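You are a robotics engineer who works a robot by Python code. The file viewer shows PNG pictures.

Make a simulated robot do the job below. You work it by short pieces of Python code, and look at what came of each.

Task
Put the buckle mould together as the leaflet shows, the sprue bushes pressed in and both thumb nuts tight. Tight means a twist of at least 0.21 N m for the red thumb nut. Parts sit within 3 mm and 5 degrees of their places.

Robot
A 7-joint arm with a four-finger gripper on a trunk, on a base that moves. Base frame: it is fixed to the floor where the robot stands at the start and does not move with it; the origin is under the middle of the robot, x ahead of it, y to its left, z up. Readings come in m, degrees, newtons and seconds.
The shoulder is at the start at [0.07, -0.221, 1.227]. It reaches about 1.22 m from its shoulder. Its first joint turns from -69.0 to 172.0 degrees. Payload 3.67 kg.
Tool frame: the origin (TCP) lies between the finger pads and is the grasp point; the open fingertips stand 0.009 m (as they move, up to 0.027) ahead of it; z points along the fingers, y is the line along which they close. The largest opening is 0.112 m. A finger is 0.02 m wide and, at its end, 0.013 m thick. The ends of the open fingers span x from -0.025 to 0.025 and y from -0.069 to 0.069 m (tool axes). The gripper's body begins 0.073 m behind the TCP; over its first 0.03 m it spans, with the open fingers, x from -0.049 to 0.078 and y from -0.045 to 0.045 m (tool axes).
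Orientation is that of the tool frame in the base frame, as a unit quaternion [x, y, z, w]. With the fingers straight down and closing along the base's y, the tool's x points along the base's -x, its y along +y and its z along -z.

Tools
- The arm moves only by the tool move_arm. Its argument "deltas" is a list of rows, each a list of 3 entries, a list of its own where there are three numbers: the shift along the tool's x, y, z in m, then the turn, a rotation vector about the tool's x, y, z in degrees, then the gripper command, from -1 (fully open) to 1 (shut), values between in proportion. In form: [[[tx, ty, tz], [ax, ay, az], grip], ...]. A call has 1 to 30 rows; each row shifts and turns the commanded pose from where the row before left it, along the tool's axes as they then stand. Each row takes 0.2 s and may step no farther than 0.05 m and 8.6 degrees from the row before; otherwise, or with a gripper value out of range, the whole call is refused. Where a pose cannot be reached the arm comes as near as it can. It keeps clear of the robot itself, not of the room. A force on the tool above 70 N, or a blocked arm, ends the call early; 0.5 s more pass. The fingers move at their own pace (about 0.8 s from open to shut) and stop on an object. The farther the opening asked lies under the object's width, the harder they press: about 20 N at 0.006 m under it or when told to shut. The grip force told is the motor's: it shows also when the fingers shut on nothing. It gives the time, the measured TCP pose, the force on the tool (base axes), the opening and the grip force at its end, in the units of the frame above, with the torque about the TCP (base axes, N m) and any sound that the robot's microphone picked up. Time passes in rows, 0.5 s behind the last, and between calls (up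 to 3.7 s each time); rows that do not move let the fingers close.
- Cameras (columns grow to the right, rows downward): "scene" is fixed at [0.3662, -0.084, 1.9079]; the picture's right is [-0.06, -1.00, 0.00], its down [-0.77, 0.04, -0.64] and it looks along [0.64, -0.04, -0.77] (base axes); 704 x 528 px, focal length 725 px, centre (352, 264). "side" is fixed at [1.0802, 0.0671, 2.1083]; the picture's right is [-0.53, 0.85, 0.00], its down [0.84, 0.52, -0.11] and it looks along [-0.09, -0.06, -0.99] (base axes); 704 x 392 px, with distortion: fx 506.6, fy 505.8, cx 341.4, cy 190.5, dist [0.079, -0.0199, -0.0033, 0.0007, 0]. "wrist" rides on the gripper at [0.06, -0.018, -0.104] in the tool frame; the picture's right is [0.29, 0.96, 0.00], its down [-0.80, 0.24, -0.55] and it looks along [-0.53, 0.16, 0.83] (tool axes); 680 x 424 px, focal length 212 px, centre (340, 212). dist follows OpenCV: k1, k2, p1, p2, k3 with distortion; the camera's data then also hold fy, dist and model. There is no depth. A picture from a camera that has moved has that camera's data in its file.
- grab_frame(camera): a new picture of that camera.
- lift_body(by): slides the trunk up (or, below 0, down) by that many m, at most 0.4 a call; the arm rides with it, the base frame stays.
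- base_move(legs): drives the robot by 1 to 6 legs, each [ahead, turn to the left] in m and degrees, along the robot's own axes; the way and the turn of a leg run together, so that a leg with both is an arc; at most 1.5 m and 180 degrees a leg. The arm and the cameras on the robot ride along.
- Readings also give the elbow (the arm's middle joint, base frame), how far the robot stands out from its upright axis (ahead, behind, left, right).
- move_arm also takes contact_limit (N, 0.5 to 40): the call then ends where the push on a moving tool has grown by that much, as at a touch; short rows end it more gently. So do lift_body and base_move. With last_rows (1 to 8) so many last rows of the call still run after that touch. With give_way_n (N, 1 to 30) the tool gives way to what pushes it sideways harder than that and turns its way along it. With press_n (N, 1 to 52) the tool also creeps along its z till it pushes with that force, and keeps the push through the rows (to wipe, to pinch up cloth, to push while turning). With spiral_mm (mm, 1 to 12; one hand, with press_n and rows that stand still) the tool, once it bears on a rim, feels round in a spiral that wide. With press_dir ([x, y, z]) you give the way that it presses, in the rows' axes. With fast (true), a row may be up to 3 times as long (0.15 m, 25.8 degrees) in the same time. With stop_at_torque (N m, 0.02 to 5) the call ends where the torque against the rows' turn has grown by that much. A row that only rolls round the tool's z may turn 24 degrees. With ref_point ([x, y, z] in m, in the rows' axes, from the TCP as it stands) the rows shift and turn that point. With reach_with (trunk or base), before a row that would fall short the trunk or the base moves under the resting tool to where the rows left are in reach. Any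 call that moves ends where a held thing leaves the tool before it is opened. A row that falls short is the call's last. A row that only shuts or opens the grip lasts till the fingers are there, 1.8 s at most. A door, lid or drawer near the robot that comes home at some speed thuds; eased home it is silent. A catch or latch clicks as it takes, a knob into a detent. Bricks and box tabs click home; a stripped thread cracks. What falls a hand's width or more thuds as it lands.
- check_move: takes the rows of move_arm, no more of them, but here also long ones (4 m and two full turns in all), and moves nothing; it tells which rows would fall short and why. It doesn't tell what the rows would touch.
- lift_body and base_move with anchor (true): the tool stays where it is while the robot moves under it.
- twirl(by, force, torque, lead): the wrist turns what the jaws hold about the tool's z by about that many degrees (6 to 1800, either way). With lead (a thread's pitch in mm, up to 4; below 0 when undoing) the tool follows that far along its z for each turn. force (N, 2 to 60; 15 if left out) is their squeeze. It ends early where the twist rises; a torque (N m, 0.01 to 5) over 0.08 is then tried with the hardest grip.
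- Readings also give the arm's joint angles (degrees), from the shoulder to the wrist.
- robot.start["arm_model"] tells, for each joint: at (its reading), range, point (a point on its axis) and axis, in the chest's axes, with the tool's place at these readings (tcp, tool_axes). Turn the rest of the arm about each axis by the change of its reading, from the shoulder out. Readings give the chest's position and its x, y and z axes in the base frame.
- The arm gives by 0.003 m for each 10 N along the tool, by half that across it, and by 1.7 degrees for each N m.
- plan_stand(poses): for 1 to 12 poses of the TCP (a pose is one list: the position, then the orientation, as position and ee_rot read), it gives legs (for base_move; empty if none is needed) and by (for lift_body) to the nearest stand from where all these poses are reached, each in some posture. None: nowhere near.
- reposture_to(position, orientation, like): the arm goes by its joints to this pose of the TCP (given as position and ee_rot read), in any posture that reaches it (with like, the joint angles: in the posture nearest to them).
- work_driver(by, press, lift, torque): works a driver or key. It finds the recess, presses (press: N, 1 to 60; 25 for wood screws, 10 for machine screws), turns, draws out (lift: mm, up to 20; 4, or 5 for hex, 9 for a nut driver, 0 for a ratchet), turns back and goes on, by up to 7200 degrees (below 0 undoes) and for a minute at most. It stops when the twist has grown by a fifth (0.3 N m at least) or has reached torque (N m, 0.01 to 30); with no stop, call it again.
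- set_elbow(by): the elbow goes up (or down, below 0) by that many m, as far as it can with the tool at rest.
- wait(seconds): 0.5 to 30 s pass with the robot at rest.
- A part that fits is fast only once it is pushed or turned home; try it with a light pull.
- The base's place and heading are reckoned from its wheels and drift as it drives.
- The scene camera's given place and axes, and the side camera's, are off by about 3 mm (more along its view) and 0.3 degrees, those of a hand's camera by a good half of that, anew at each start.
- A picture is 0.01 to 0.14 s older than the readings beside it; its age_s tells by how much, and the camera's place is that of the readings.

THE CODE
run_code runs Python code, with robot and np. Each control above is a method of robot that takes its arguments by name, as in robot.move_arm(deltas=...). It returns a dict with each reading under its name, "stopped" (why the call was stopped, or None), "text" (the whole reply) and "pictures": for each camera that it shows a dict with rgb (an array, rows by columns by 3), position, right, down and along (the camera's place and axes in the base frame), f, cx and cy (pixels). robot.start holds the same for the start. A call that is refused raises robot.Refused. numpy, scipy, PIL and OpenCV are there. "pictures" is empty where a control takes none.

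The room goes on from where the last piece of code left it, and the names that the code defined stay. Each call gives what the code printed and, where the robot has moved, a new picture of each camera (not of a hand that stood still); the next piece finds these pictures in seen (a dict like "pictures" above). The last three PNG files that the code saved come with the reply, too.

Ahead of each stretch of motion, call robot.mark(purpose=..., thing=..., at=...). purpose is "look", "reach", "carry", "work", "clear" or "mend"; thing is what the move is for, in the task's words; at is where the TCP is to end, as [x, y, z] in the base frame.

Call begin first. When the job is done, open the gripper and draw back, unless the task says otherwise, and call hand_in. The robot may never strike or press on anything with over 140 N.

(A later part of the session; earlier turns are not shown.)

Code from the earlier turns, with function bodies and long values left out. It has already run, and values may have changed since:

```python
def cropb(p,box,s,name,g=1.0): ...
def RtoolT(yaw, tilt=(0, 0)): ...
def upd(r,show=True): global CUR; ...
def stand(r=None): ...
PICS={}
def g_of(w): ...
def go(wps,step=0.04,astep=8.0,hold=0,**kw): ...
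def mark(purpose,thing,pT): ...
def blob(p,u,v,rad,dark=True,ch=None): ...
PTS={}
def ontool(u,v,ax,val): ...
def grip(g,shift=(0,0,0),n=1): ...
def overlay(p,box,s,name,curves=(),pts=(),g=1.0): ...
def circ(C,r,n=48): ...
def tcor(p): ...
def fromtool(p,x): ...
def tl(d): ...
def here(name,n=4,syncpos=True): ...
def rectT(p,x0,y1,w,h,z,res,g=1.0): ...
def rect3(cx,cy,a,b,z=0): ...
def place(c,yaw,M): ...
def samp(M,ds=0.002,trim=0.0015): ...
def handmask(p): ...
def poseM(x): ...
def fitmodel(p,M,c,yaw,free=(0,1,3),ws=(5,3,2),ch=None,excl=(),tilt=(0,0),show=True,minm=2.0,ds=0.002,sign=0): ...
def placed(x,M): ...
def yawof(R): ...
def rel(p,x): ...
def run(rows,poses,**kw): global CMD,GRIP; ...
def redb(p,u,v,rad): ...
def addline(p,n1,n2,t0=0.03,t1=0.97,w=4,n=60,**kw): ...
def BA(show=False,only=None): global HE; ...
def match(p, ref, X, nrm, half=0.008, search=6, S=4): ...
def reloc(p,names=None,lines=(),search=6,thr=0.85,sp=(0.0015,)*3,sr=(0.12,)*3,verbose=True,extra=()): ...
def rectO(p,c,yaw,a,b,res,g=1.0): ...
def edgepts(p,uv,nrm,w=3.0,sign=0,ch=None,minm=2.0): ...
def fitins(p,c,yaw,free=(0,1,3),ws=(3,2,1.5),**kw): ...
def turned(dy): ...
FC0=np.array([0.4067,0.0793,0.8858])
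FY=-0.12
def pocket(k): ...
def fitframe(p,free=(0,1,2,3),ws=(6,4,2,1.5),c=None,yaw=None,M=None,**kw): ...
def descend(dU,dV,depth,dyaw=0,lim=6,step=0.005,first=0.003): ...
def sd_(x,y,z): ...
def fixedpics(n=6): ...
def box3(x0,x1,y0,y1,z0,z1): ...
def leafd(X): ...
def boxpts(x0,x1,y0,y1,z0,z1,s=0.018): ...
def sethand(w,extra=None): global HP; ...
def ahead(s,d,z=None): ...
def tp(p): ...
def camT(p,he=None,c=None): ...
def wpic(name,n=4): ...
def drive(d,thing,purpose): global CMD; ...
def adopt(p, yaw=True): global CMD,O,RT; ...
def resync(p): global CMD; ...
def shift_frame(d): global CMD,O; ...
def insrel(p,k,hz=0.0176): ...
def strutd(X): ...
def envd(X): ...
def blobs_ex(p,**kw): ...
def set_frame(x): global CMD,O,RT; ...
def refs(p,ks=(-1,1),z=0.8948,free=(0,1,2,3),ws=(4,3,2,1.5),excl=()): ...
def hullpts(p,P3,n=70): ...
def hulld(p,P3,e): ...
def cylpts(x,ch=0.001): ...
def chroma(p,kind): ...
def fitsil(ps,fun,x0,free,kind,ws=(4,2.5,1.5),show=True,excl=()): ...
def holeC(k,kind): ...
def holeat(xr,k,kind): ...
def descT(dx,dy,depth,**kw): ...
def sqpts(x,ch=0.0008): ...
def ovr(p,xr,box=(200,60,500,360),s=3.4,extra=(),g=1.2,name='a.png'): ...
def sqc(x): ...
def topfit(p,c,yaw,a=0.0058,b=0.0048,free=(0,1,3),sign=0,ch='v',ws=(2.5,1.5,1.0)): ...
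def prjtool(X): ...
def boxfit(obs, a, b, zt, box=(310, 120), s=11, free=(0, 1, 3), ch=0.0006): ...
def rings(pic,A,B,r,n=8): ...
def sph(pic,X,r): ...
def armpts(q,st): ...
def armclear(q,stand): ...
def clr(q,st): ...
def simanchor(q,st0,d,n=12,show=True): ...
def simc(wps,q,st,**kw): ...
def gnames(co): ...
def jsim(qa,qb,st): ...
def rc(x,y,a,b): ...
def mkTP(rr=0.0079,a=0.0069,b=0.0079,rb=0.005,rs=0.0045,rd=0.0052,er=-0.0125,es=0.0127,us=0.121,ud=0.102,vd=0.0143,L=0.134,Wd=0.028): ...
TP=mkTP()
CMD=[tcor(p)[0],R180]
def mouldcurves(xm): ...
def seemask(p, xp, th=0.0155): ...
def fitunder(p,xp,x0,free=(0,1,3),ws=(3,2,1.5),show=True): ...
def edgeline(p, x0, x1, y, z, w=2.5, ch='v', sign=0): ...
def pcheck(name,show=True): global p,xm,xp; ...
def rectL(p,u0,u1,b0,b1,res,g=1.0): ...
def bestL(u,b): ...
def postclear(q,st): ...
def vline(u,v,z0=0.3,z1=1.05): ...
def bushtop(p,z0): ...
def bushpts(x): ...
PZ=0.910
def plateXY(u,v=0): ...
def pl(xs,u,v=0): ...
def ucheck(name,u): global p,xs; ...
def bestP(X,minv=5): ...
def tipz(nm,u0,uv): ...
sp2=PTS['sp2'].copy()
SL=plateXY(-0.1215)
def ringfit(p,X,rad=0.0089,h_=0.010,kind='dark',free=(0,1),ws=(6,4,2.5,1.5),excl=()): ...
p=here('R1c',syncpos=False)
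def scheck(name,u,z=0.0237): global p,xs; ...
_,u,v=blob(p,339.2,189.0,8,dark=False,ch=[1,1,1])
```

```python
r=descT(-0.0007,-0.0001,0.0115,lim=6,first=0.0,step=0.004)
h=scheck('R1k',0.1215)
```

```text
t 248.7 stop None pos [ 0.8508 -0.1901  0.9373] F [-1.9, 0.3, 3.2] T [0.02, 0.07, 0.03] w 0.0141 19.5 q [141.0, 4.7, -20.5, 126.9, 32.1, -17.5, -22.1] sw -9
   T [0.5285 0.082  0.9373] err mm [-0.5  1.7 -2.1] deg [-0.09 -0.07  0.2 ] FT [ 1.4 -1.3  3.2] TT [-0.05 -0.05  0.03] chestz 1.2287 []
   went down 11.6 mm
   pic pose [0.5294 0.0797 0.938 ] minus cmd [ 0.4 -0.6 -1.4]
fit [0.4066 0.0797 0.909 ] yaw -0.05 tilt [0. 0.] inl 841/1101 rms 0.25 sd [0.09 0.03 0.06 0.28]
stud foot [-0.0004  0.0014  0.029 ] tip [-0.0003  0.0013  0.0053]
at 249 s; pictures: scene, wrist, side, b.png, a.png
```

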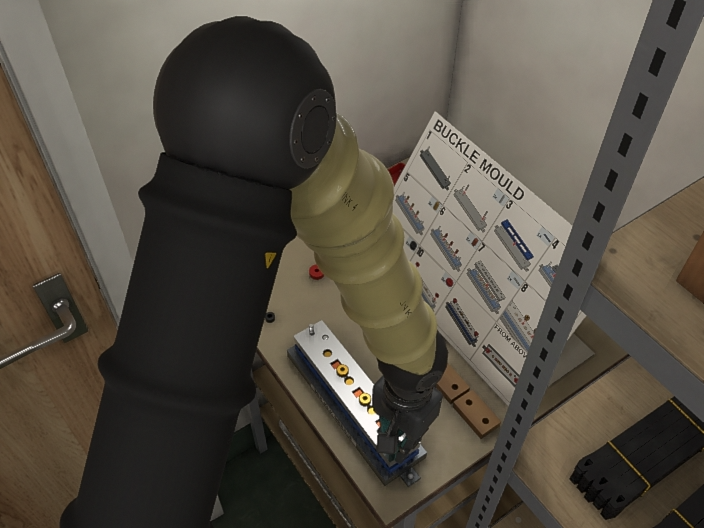

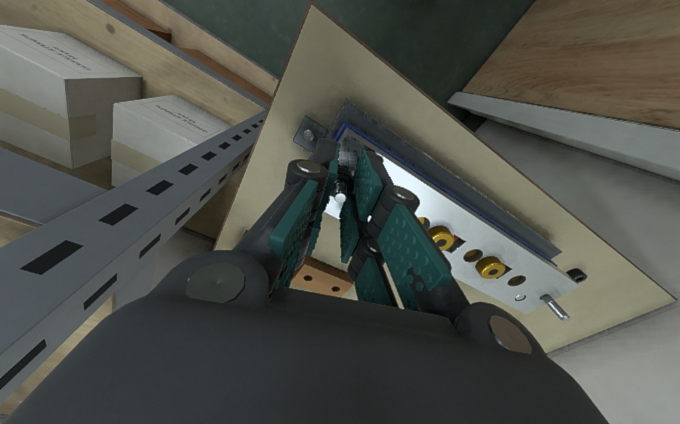

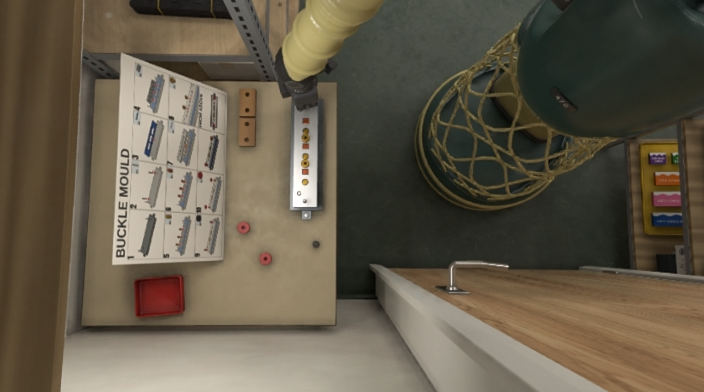

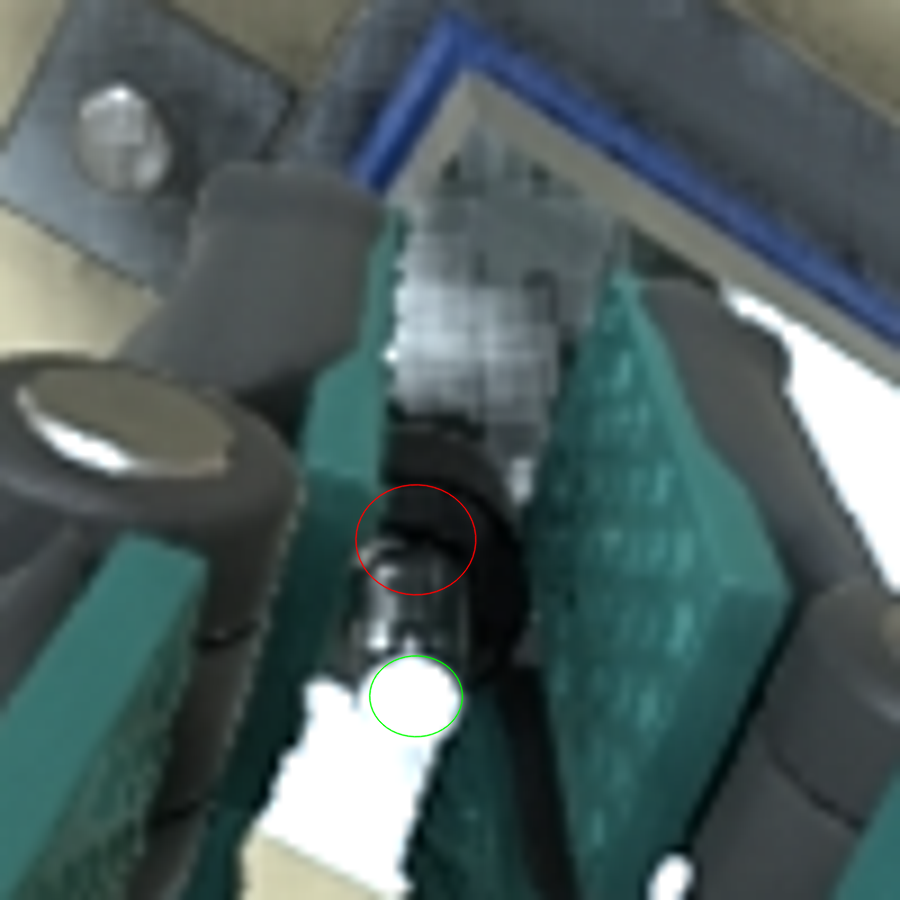

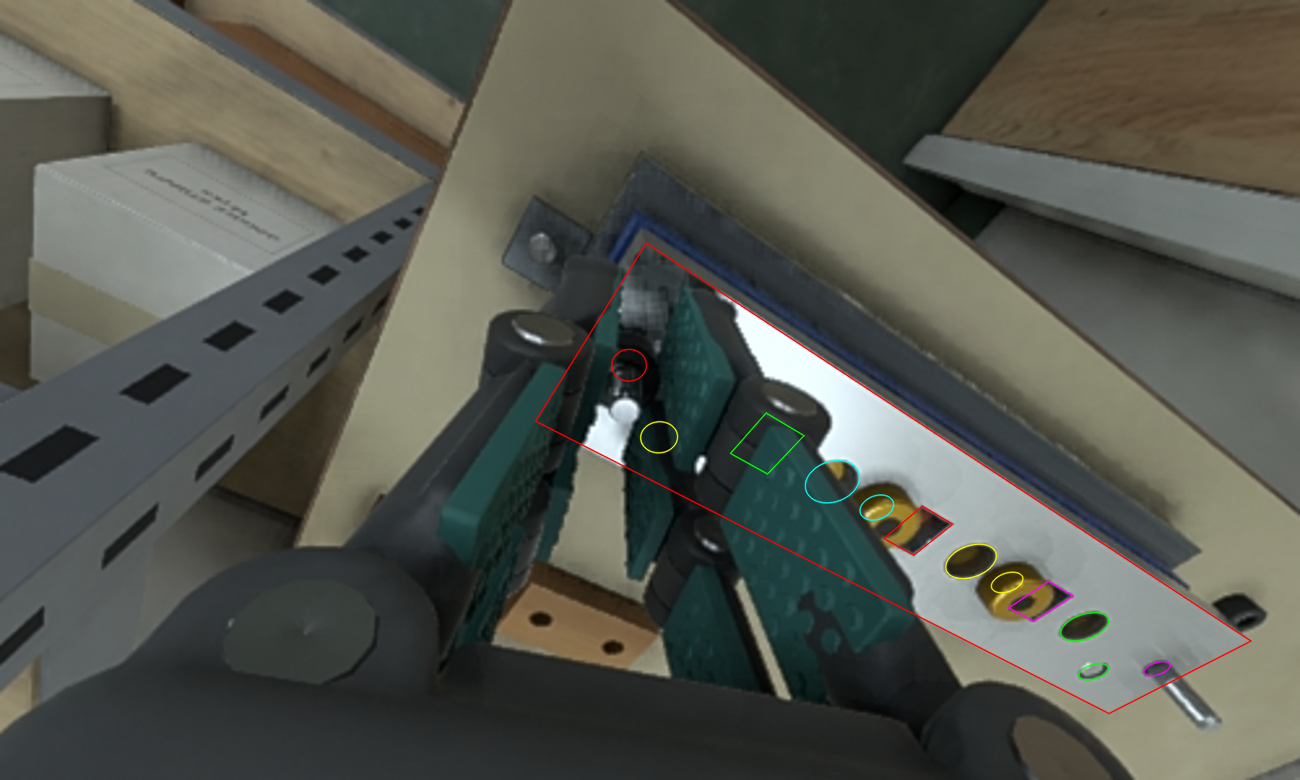

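```python
mark('clear','spacer 1',CMD[0]+[0,0,0.035])
r=grip(g_of(0.028),(0,0,-0.001),n=0)
Rg=RtoolT(305); qc=np.array(CUR['joint angles'])
wps=[(CMD[0]+[0,0,0.03],),(CMD[0]+[-0.03,0,0.042],),(np.array([0.26,0.065,0.98]),Rg),(sp2+[0.012,0.002,0.078],),(sp2+[0,0,0.056],)]
qa=simc(wps,qc,stand()); qa=simc([(sp2+[0,0,0.018],)],qa,stand())
mark('reach','spacer 2',sp2+[0,0,0.018])
r=go(wps)
p=here('R2h',syncpos=False)
xs=fitmodel(p,TP,np.array([FC0[0],FC0[1],PZ]),FY,free=(0,1,2),ws=(6,4,3,2,1.5),ch=None,ds=0.001)
a=ringfit(p,np.array([sp2[0],sp2[1],0.862]))
S2,D2=fixedpics(); cropb(S2,(280,310,450,490),6,'c.png')
```

```text
t 249.3 stop None pos [ 0.8508 -0.1904  0.9371] F [0.4, 0.3, -0.7] T [0.0, -0.03, 0.03] w 0.0285 0.1 q [140.9, 4.6, -20.5, 126.8, 32.1, -17.6, -22.0] sw -9
   T [0.5286 0.0822 0.9371] err mm [-0.4  1.9 -3.3] deg [-0.19 -0.14  0.2 ] FT [-0.5 -0.  -0.7] TT [0.02 0.03 0.03] chestz 1.2286 []
path n=12 {'rw': 510, 'rack': 70, 'leaf': 259, 'shelf': 235} hand 60 rack lim 4 sw -18 [130. -19.  -7.  99.  32. -35.  -9.]
path n=1 {'rw': 535, 'rack': 389, 'leaf': 242, 'shelf': 347} hand 138 door lim 4 sw -17 [126. -19.  -7.  98.  33. -32. -10.]
t 252.2 stop None pos [1.1262 0.0217 0.915 ] F [0.3, 0.9, 0.2] T [-0.01, 0.01, 0.04] w 0.0285 0.0 q [130.0, -14.3, -2.6, 99.0, 21.3, -32.3, -0.9] sw -11
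   T [0.1823 0.0526 0.915 ] err mm [-0.9 -2.6 -3.3] deg [ 0.08 -0.08  0.03] FT [-0.7 -0.6  0.2] TT [ 0.   -0.01  0.04] chestz 1.2285 []
   pic pose [0.1824 0.0526 0.916 ] minus cmd [-0.8 -2.5 -2.4]
fit [0.4064 0.0794 0.9111] yaw -0.12 tilt [0. 0.] inl 169/197 rms 0.24 sd [0.05 0.07 0.1 ]
sil [0.1836 0.0547 0.862  0.852  0.0089] n 70 inl 67 sd [0.07 0.07]
in tool [-0.0011 -0.0022  0.054 ]
at 252 s; pictures: scene, wrist, side, a.png, c.png
```

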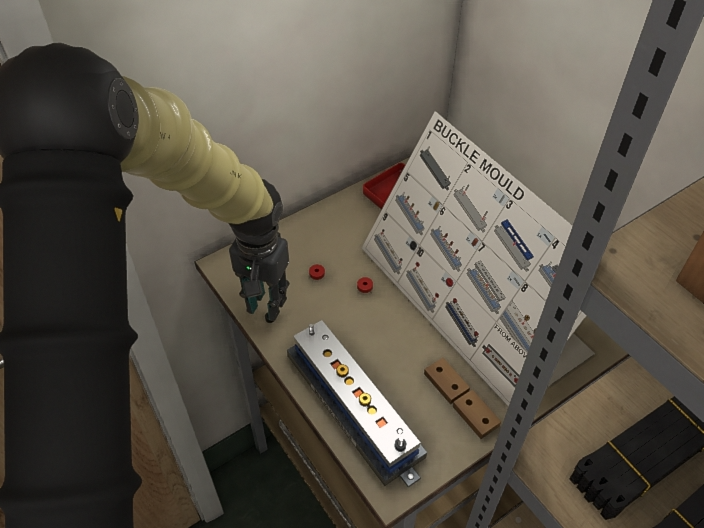

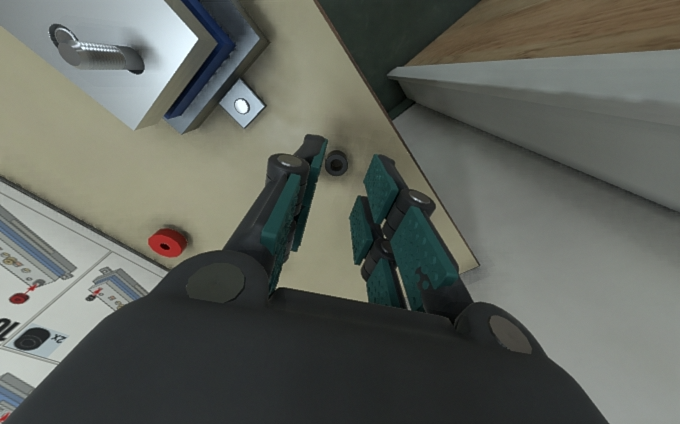

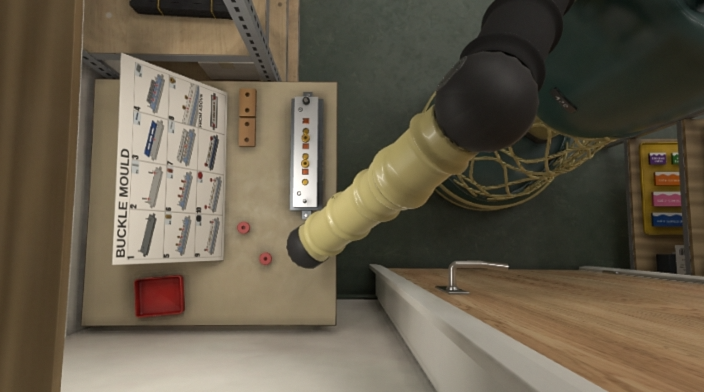

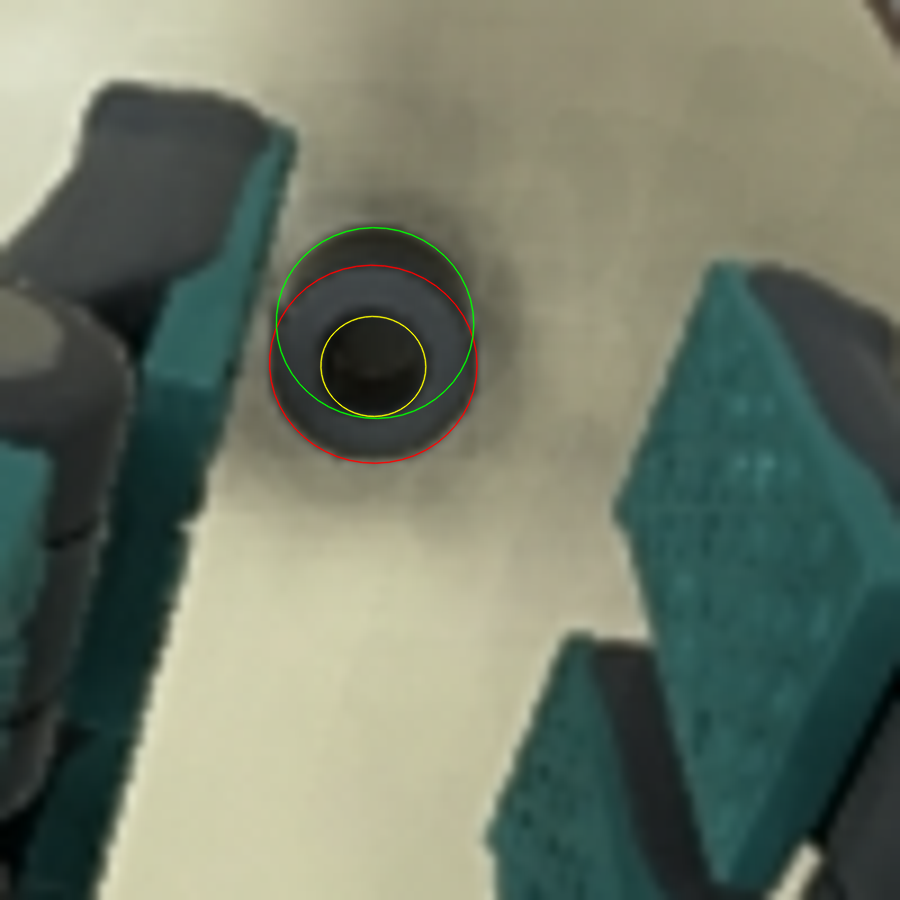

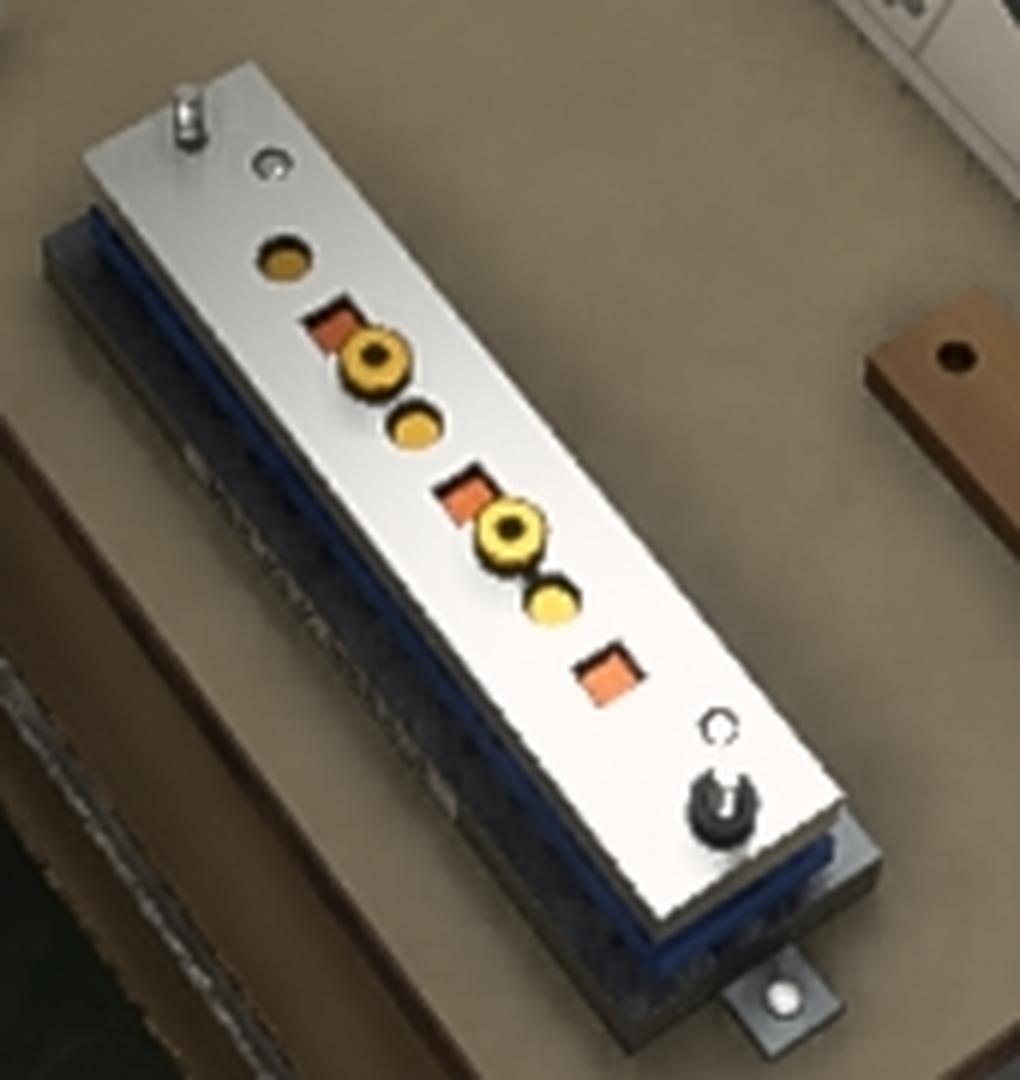

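```python
d=np.array([-0.0006,-0.0019,0.0342]); mark('reach','spacer 2',tl(d))
r=go([(tl([d[0],d[1],0.012]),),(tl(d),)],step=0.025)
p=here('R2g',syncpos=False)
xs=fitmodel(p,TP,np.array([FC0[0],FC0[1],PZ]),FY,free=(0,1,2),ws=(8,5,3,2,1.5),ch=None,ds=0.001)
ztop=tcor(p)[0][2]-(xs[2]-0.048); print(ztop)
a=ringfit(p,fromtool(p,[0,0,float(np.clip(ztop,0.017,0.021))]),ws=(4,2.5,1.5))
assert np.hypot(a[0],a[1])<0.0025 and np.linalg.norm(r['force'])<3
r=grip(1.0,(float(a[0])*0.8,float(a[1])*0.8,float(np.clip(ztop-0.0187,-0.001,0.001))),n=1)
p=here('R2c',syncpos=False); cropb(p,(300,150,390,240),10,'b.png',2.2)
```

```text
t 253.0 stop None pos [1.1261 0.0167 0.8806] F [-0.7, -1.2, 0.5] T [-0.02, 0.01, 0.03] w 0.0285 0.1 q [126.8, -13.7, -2.7, 98.2, 21.2, -29.8, -1.3] sw -11
   T [0.1851 0.0567 0.8806] err mm [ 0.6  0.  -3.5] deg [0.   0.   0.03] FT [1.2 0.6 0.5] TT [ 0.01 -0.02  0.03] chestz 1.2285 []
   pic pose [0.186  0.0561 0.8802] minus cmd [ 1.6 -0.6 -3.9]
fit [0.4067 0.0787 0.9103] yaw -0.12 tilt [0. 0.] inl 86/113 rms 0.14 sd [0.07 0.13 0.13]
0.017872080932781587
sil [0.1847 0.0541 0.8623 0.8523 0.0089] n 70 inl 64 sd [0.06 0.07]
in tool [0.0009 0.0022 0.0179]
t 253.5 stop None pos [1.1256 0.0188 0.8823] F [0.9, 0.8, 0.4] T [0.02, 0.0, 0.01] w 0.0139 19.7 q [127.0, -13.8, -2.6, 98.2, 21.3, -29.8, -1.1] sw -11
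   T [0.1844 0.0547 0.8823] err mm [ 1.  -0.4 -2.7] deg [0.   0.   0.03] FT [-1.2 -0.2  0.4] TT [-0.02  0.01  0.01] chestz 1.2285 []
   pic pose [0.1848 0.0532 0.8817] minus cmd [ 1.4 -2.  -3.2]
at 254 s; pictures: scene, wrist, side, a.png, b.png
```

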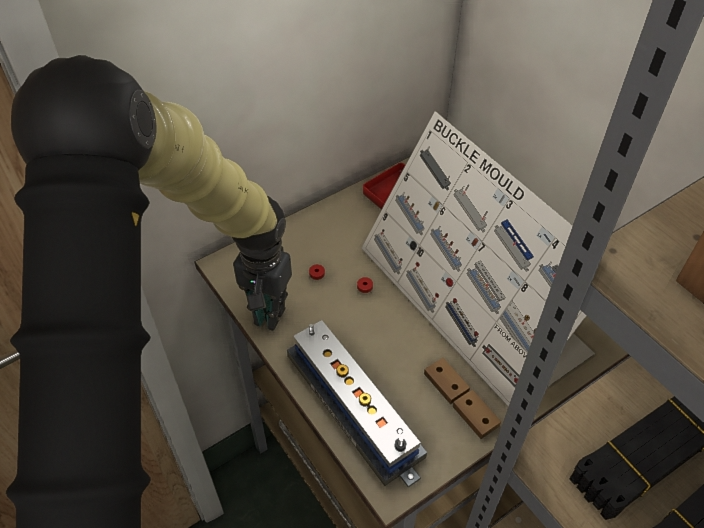

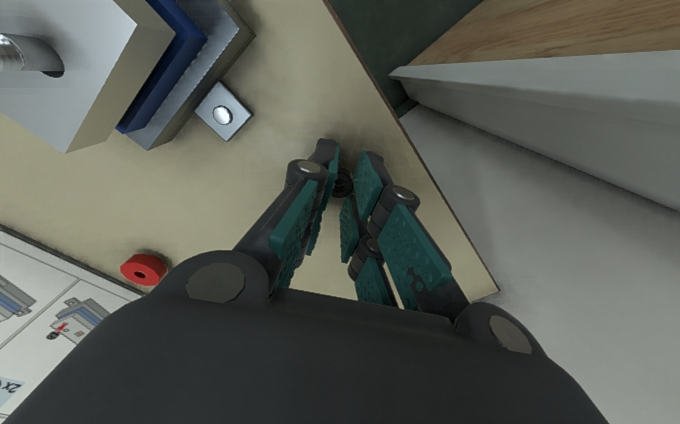

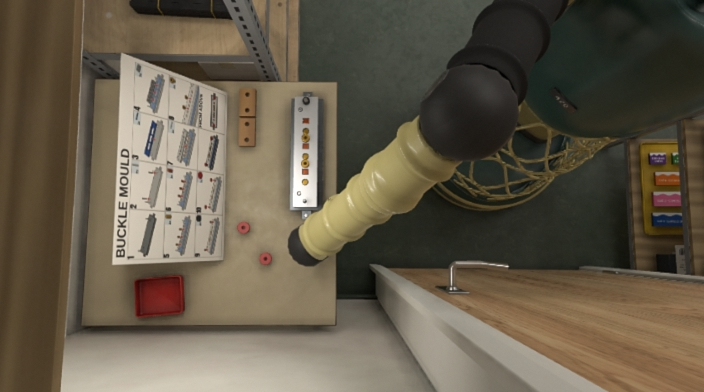

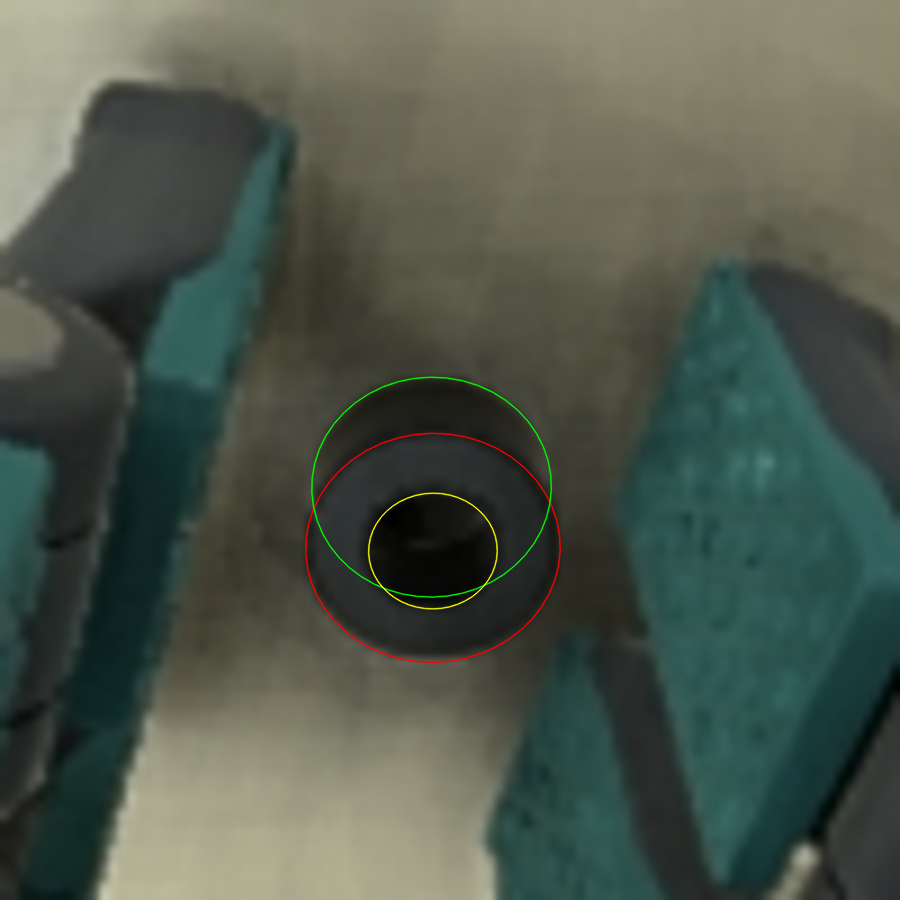

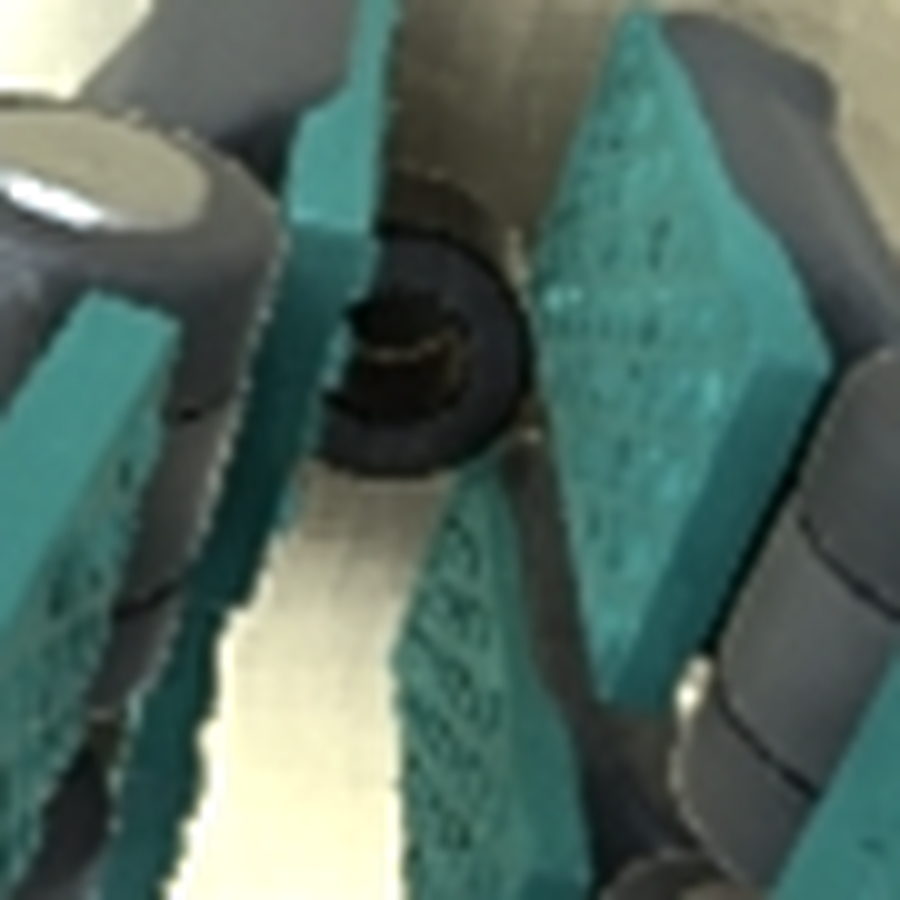

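```python
st=stand(); qn=np.array(CUR['joint angles'])
t1=SL+[0,0,0.0237+0.0287+0.006]; print(t1, st)
sethand(0.014)
wps=[(CMD[0]+[0,0,0.05],None),(CMD[0]+[0.025,0.006,0.088],None),(t1+[-0.02,-0.004,0.005],RtoolT(297)),(t1,RtoolT(295))]
simc(wps,qn,st)
print(PTS['nut1'],PTS['nut2'])
```

```text
[0.2852 0.0796 0.9684] (np.float64(0.6105838849876553), np.float64(-0.590549539128445), np.float64(132.94281102852833), np.float64(1.2285000000000001))
path n=6 {'rw': 511, 'rack': 287, 'leaf': 252, 'shelf': 279} hand 138 door lim 9 sw -11 [137.  -9.  -7. 109.  22. -31.  -0.]
[0.1489 0.1775 0.8673] [0.2247 0.2329 0.8674]
at 254 s; pictures: none, as the robot has not moved
```

```python
mark('carry','spacer 2',t1)
r=go([(CMD[0]+[0,0,0.05],None),(CMD[0]+[0.025,0.006,0.086],None),(t1+[-0.02,-0.004,0.004],RtoolT(301)),(t1,RtoolT(300))],hold=1)
h=scheck('sp2a',-0.1215)
```

```text
t 255.1 stop None pos [ 1.0553 -0.0575  0.9652] F [-0.3, 0.8, 0.1] T [0.02, 0.02, -0.03] w 0.0139 19.5 q [137.3, -7.6, -5.9, 108.4, 19.4, -30.8, -3.1] sw -10
   T [0.2848 0.0809 0.9652] err mm [-0.4  1.3 -3.2] deg [-0.32  0.17 -0.  ] FT [-0.2 -0.8  0.1] TT [-0.03 -0.01 -0.03] chestz 1.2279 []
   pic pose [0.2853 0.0791 0.9658] minus cmd [ 0.1 -0.5 -2.6]
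fit [0.4068 0.0787 0.9109] yaw -0.07 tilt [0. 0.] inl 433/565 rms 0.24 sd [0.05 0.05 0.11 0.57]
stud foot [-0.0001 -0.0001  0.0549] tip [ 0.0001 -0.      0.0312]
at 255 s; pictures: scene, wrist, side, b.png, a.png
```

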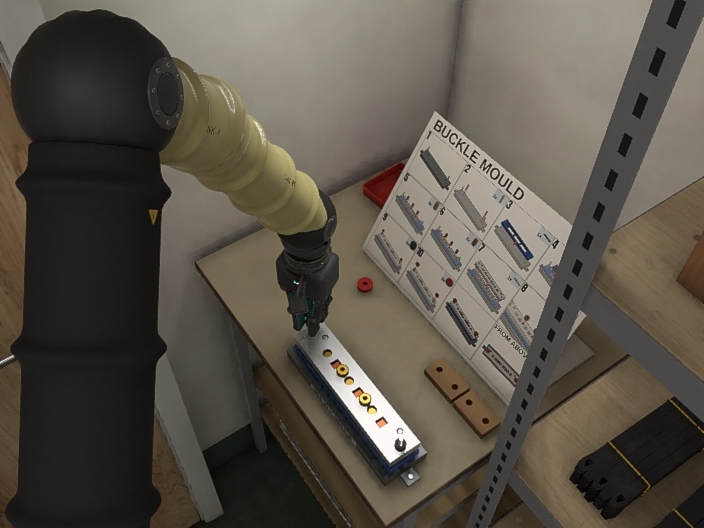

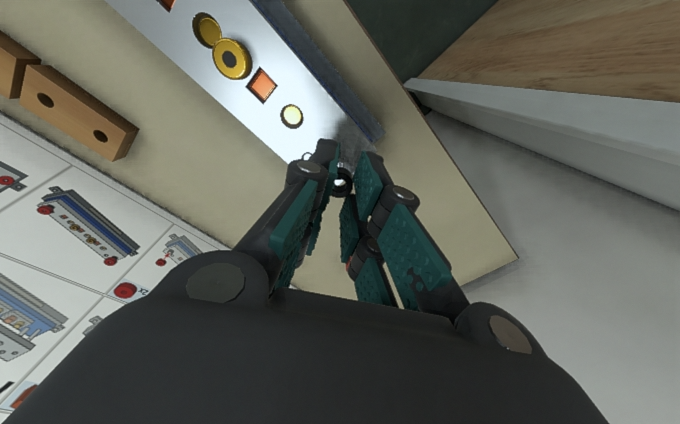

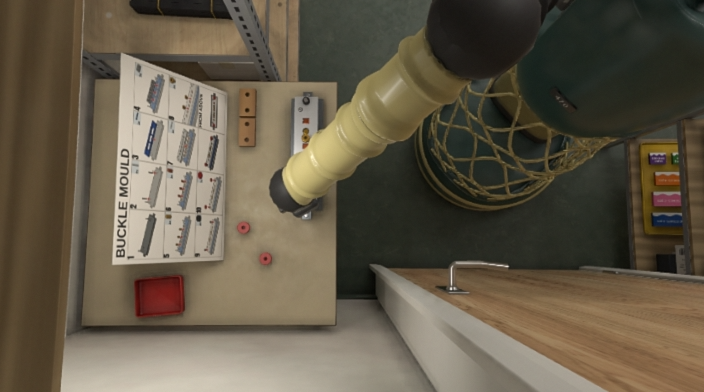

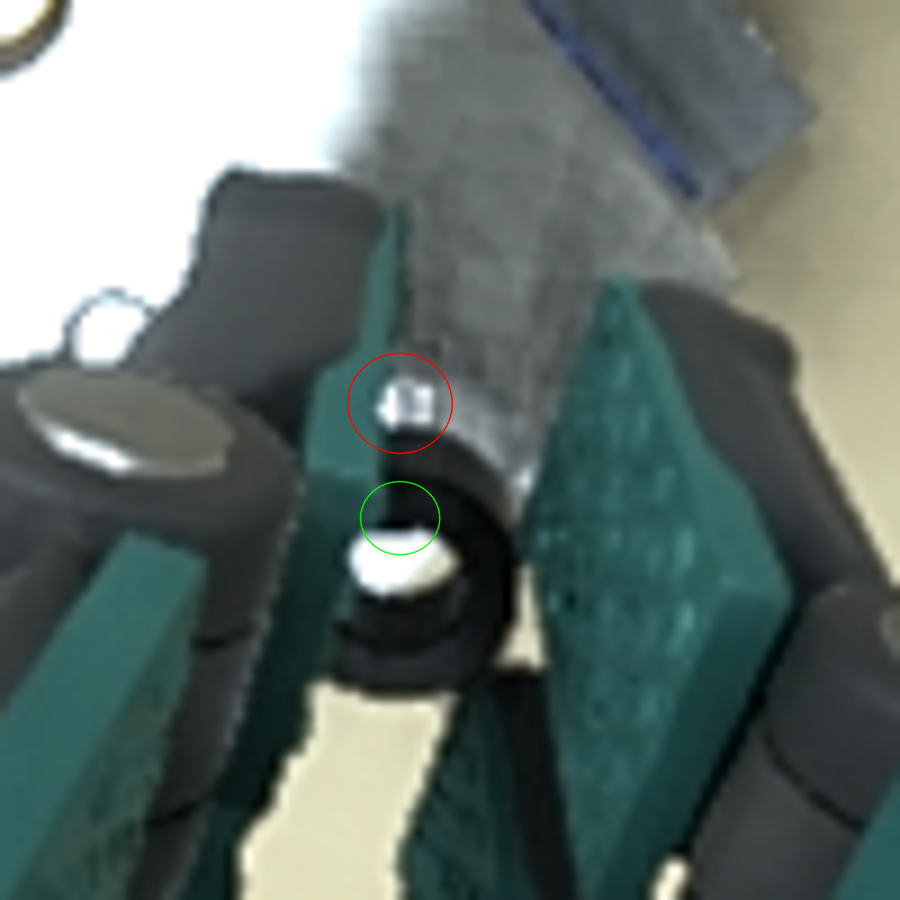

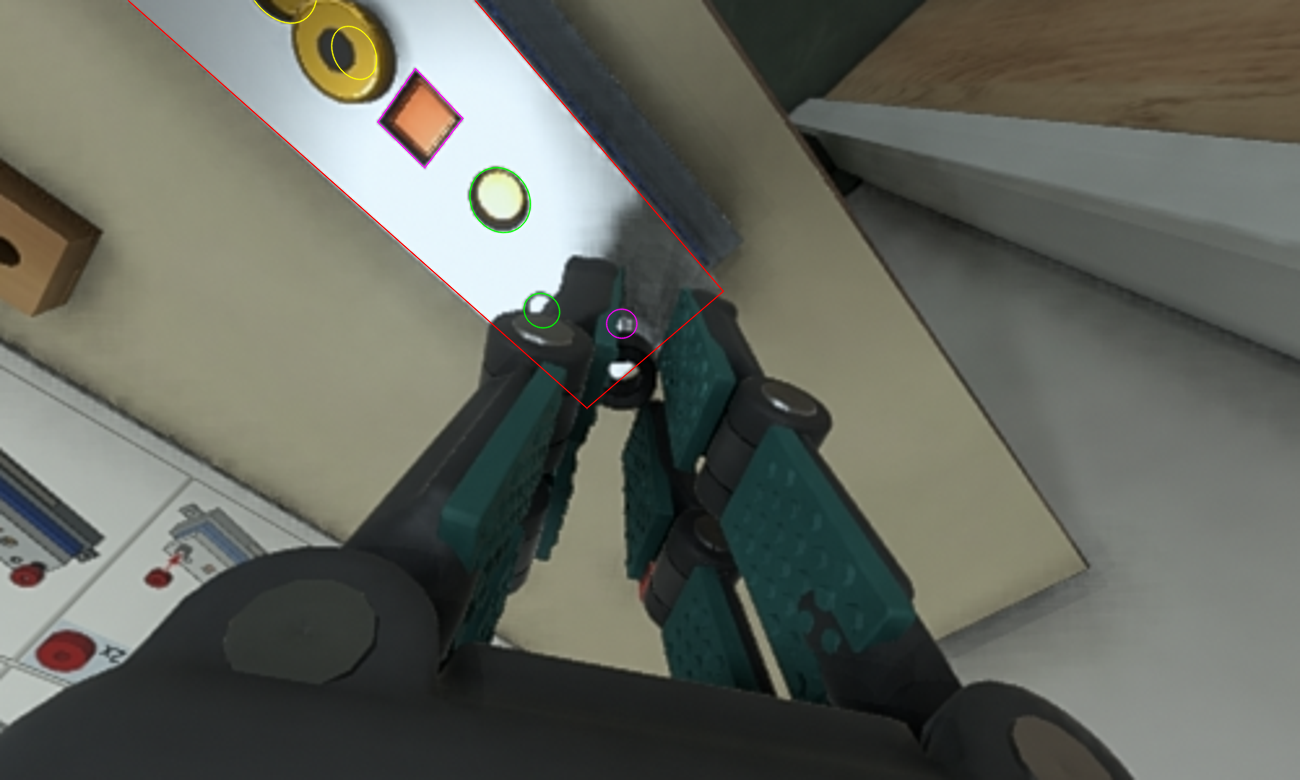

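```python
mark('carry','spacer 2',SL+[0,0,0.0287])
r=descT(0.85*(h[0]-0.0003),0.85*(h[1]-0.0007),h[2]-0.0287+0.001,lim=5,first=0.001,step=0.004)
h=scheck('sp2b',-0.1215)
```

```text
t 256.2 stop stopped in row 3: the force on the tool changed by as much as was asked; the commanded pose now lies on the row's line, as far along as the tool got pos [ 1.054  -0.0576  0.9624] F [-0.4, -0.5, 0.0] T [-0.02, -0.03, -0.02] w 0.0139 19.9 q [137.1, -7.6, -5.9, 108.4, 19.3, -30.6, -3.1] sw -10
   T [0.2859 0.0803 0.9624] err mm [ 0.3  0.1 21.2] deg [-0.32  0.17 -0.  ] FT [0.6 0.2 0. ] TT [ 0.03  0.01 -0.02] chestz 1.2279 []
   went down 2.8 mm
   pic pose [0.2862 0.0796 0.9627] minus cmd [ 0.6 -0.5 -2.9]
fit [0.4066 0.0791 0.9104] yaw -0.05 tilt [0. 0.] inl 416/548 rms 0.22 sd [0.04 0.05 0.11 0.63]
stud foot [-0.0005  0.0012  0.0523] tip [-0.0004  0.0012  0.0286]
at 256 s; pictures: scene, wrist, side, b.png, a.png
```

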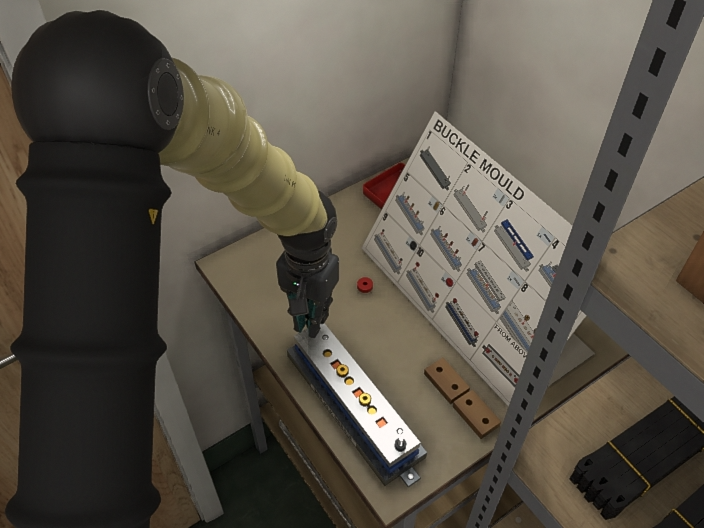

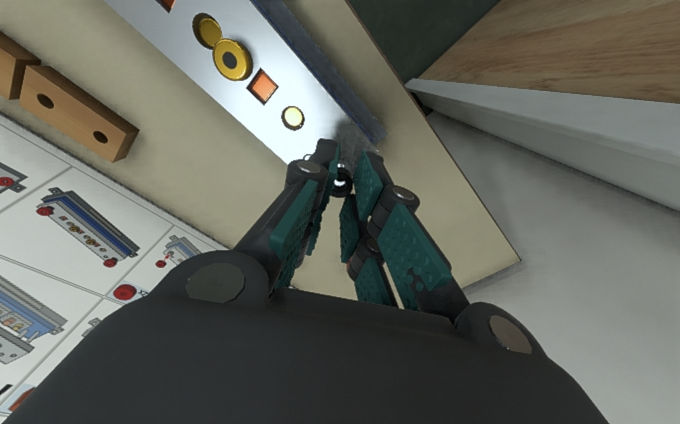

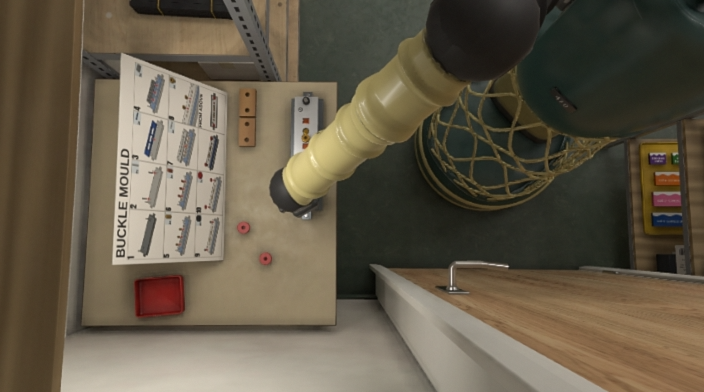

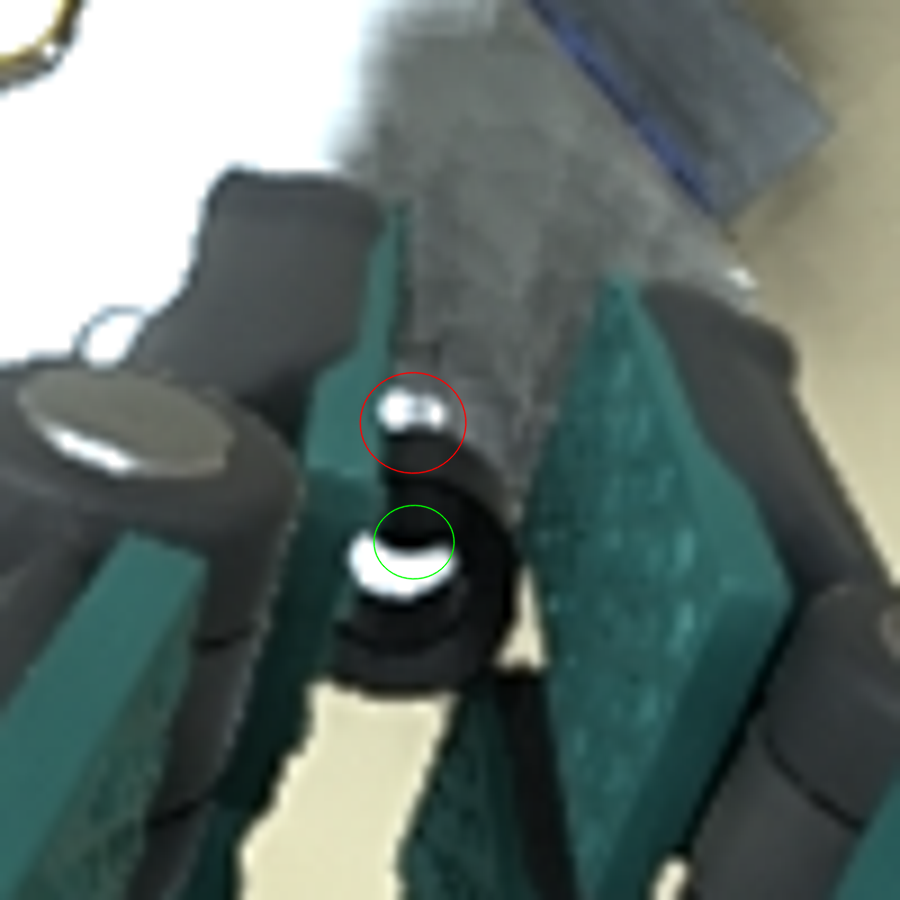

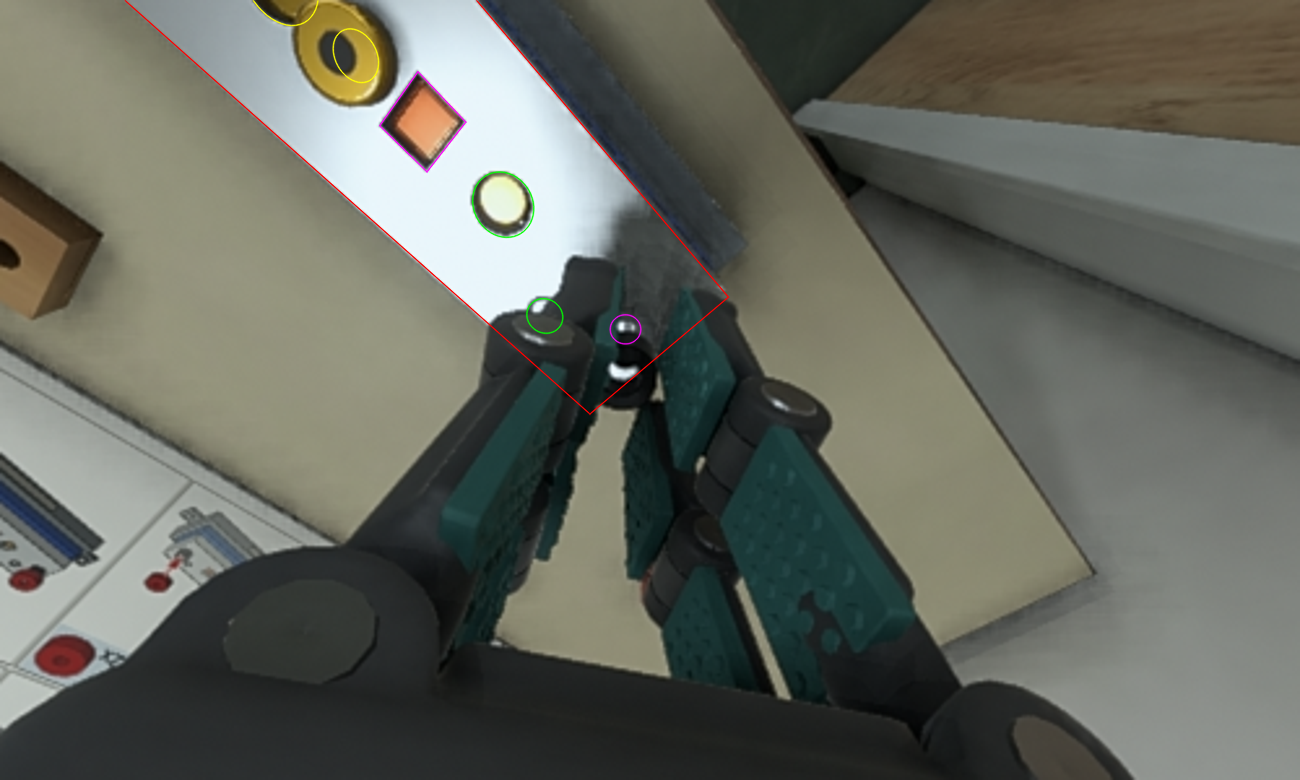

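```python
def tcirc(c,r,n=48):
    a=np.linspace(0,2*np.pi,n+1); return fromtool(p,np.array(c)+r*np.c_[np.cos(a),np.sin(a),0*a])
overlay(p,(320,155,365,205),18,'a.png',[tcirc([0,0,0.0187],0.008),tcirc([0,0,0.0187],0.0045),tcirc([0,0,0.0287],0.0045),tcirc([0,0,0.0287],0.008)],g=2.5)
cropb(p,(320,155,365,205),18,'b.png',g=3.0)
cropb(PICS['sp2a'],(320,155,365,205),18,'c.png',g=0.9)
```

```text
at 256 s; pictures: a.png, b.png, c.png
```

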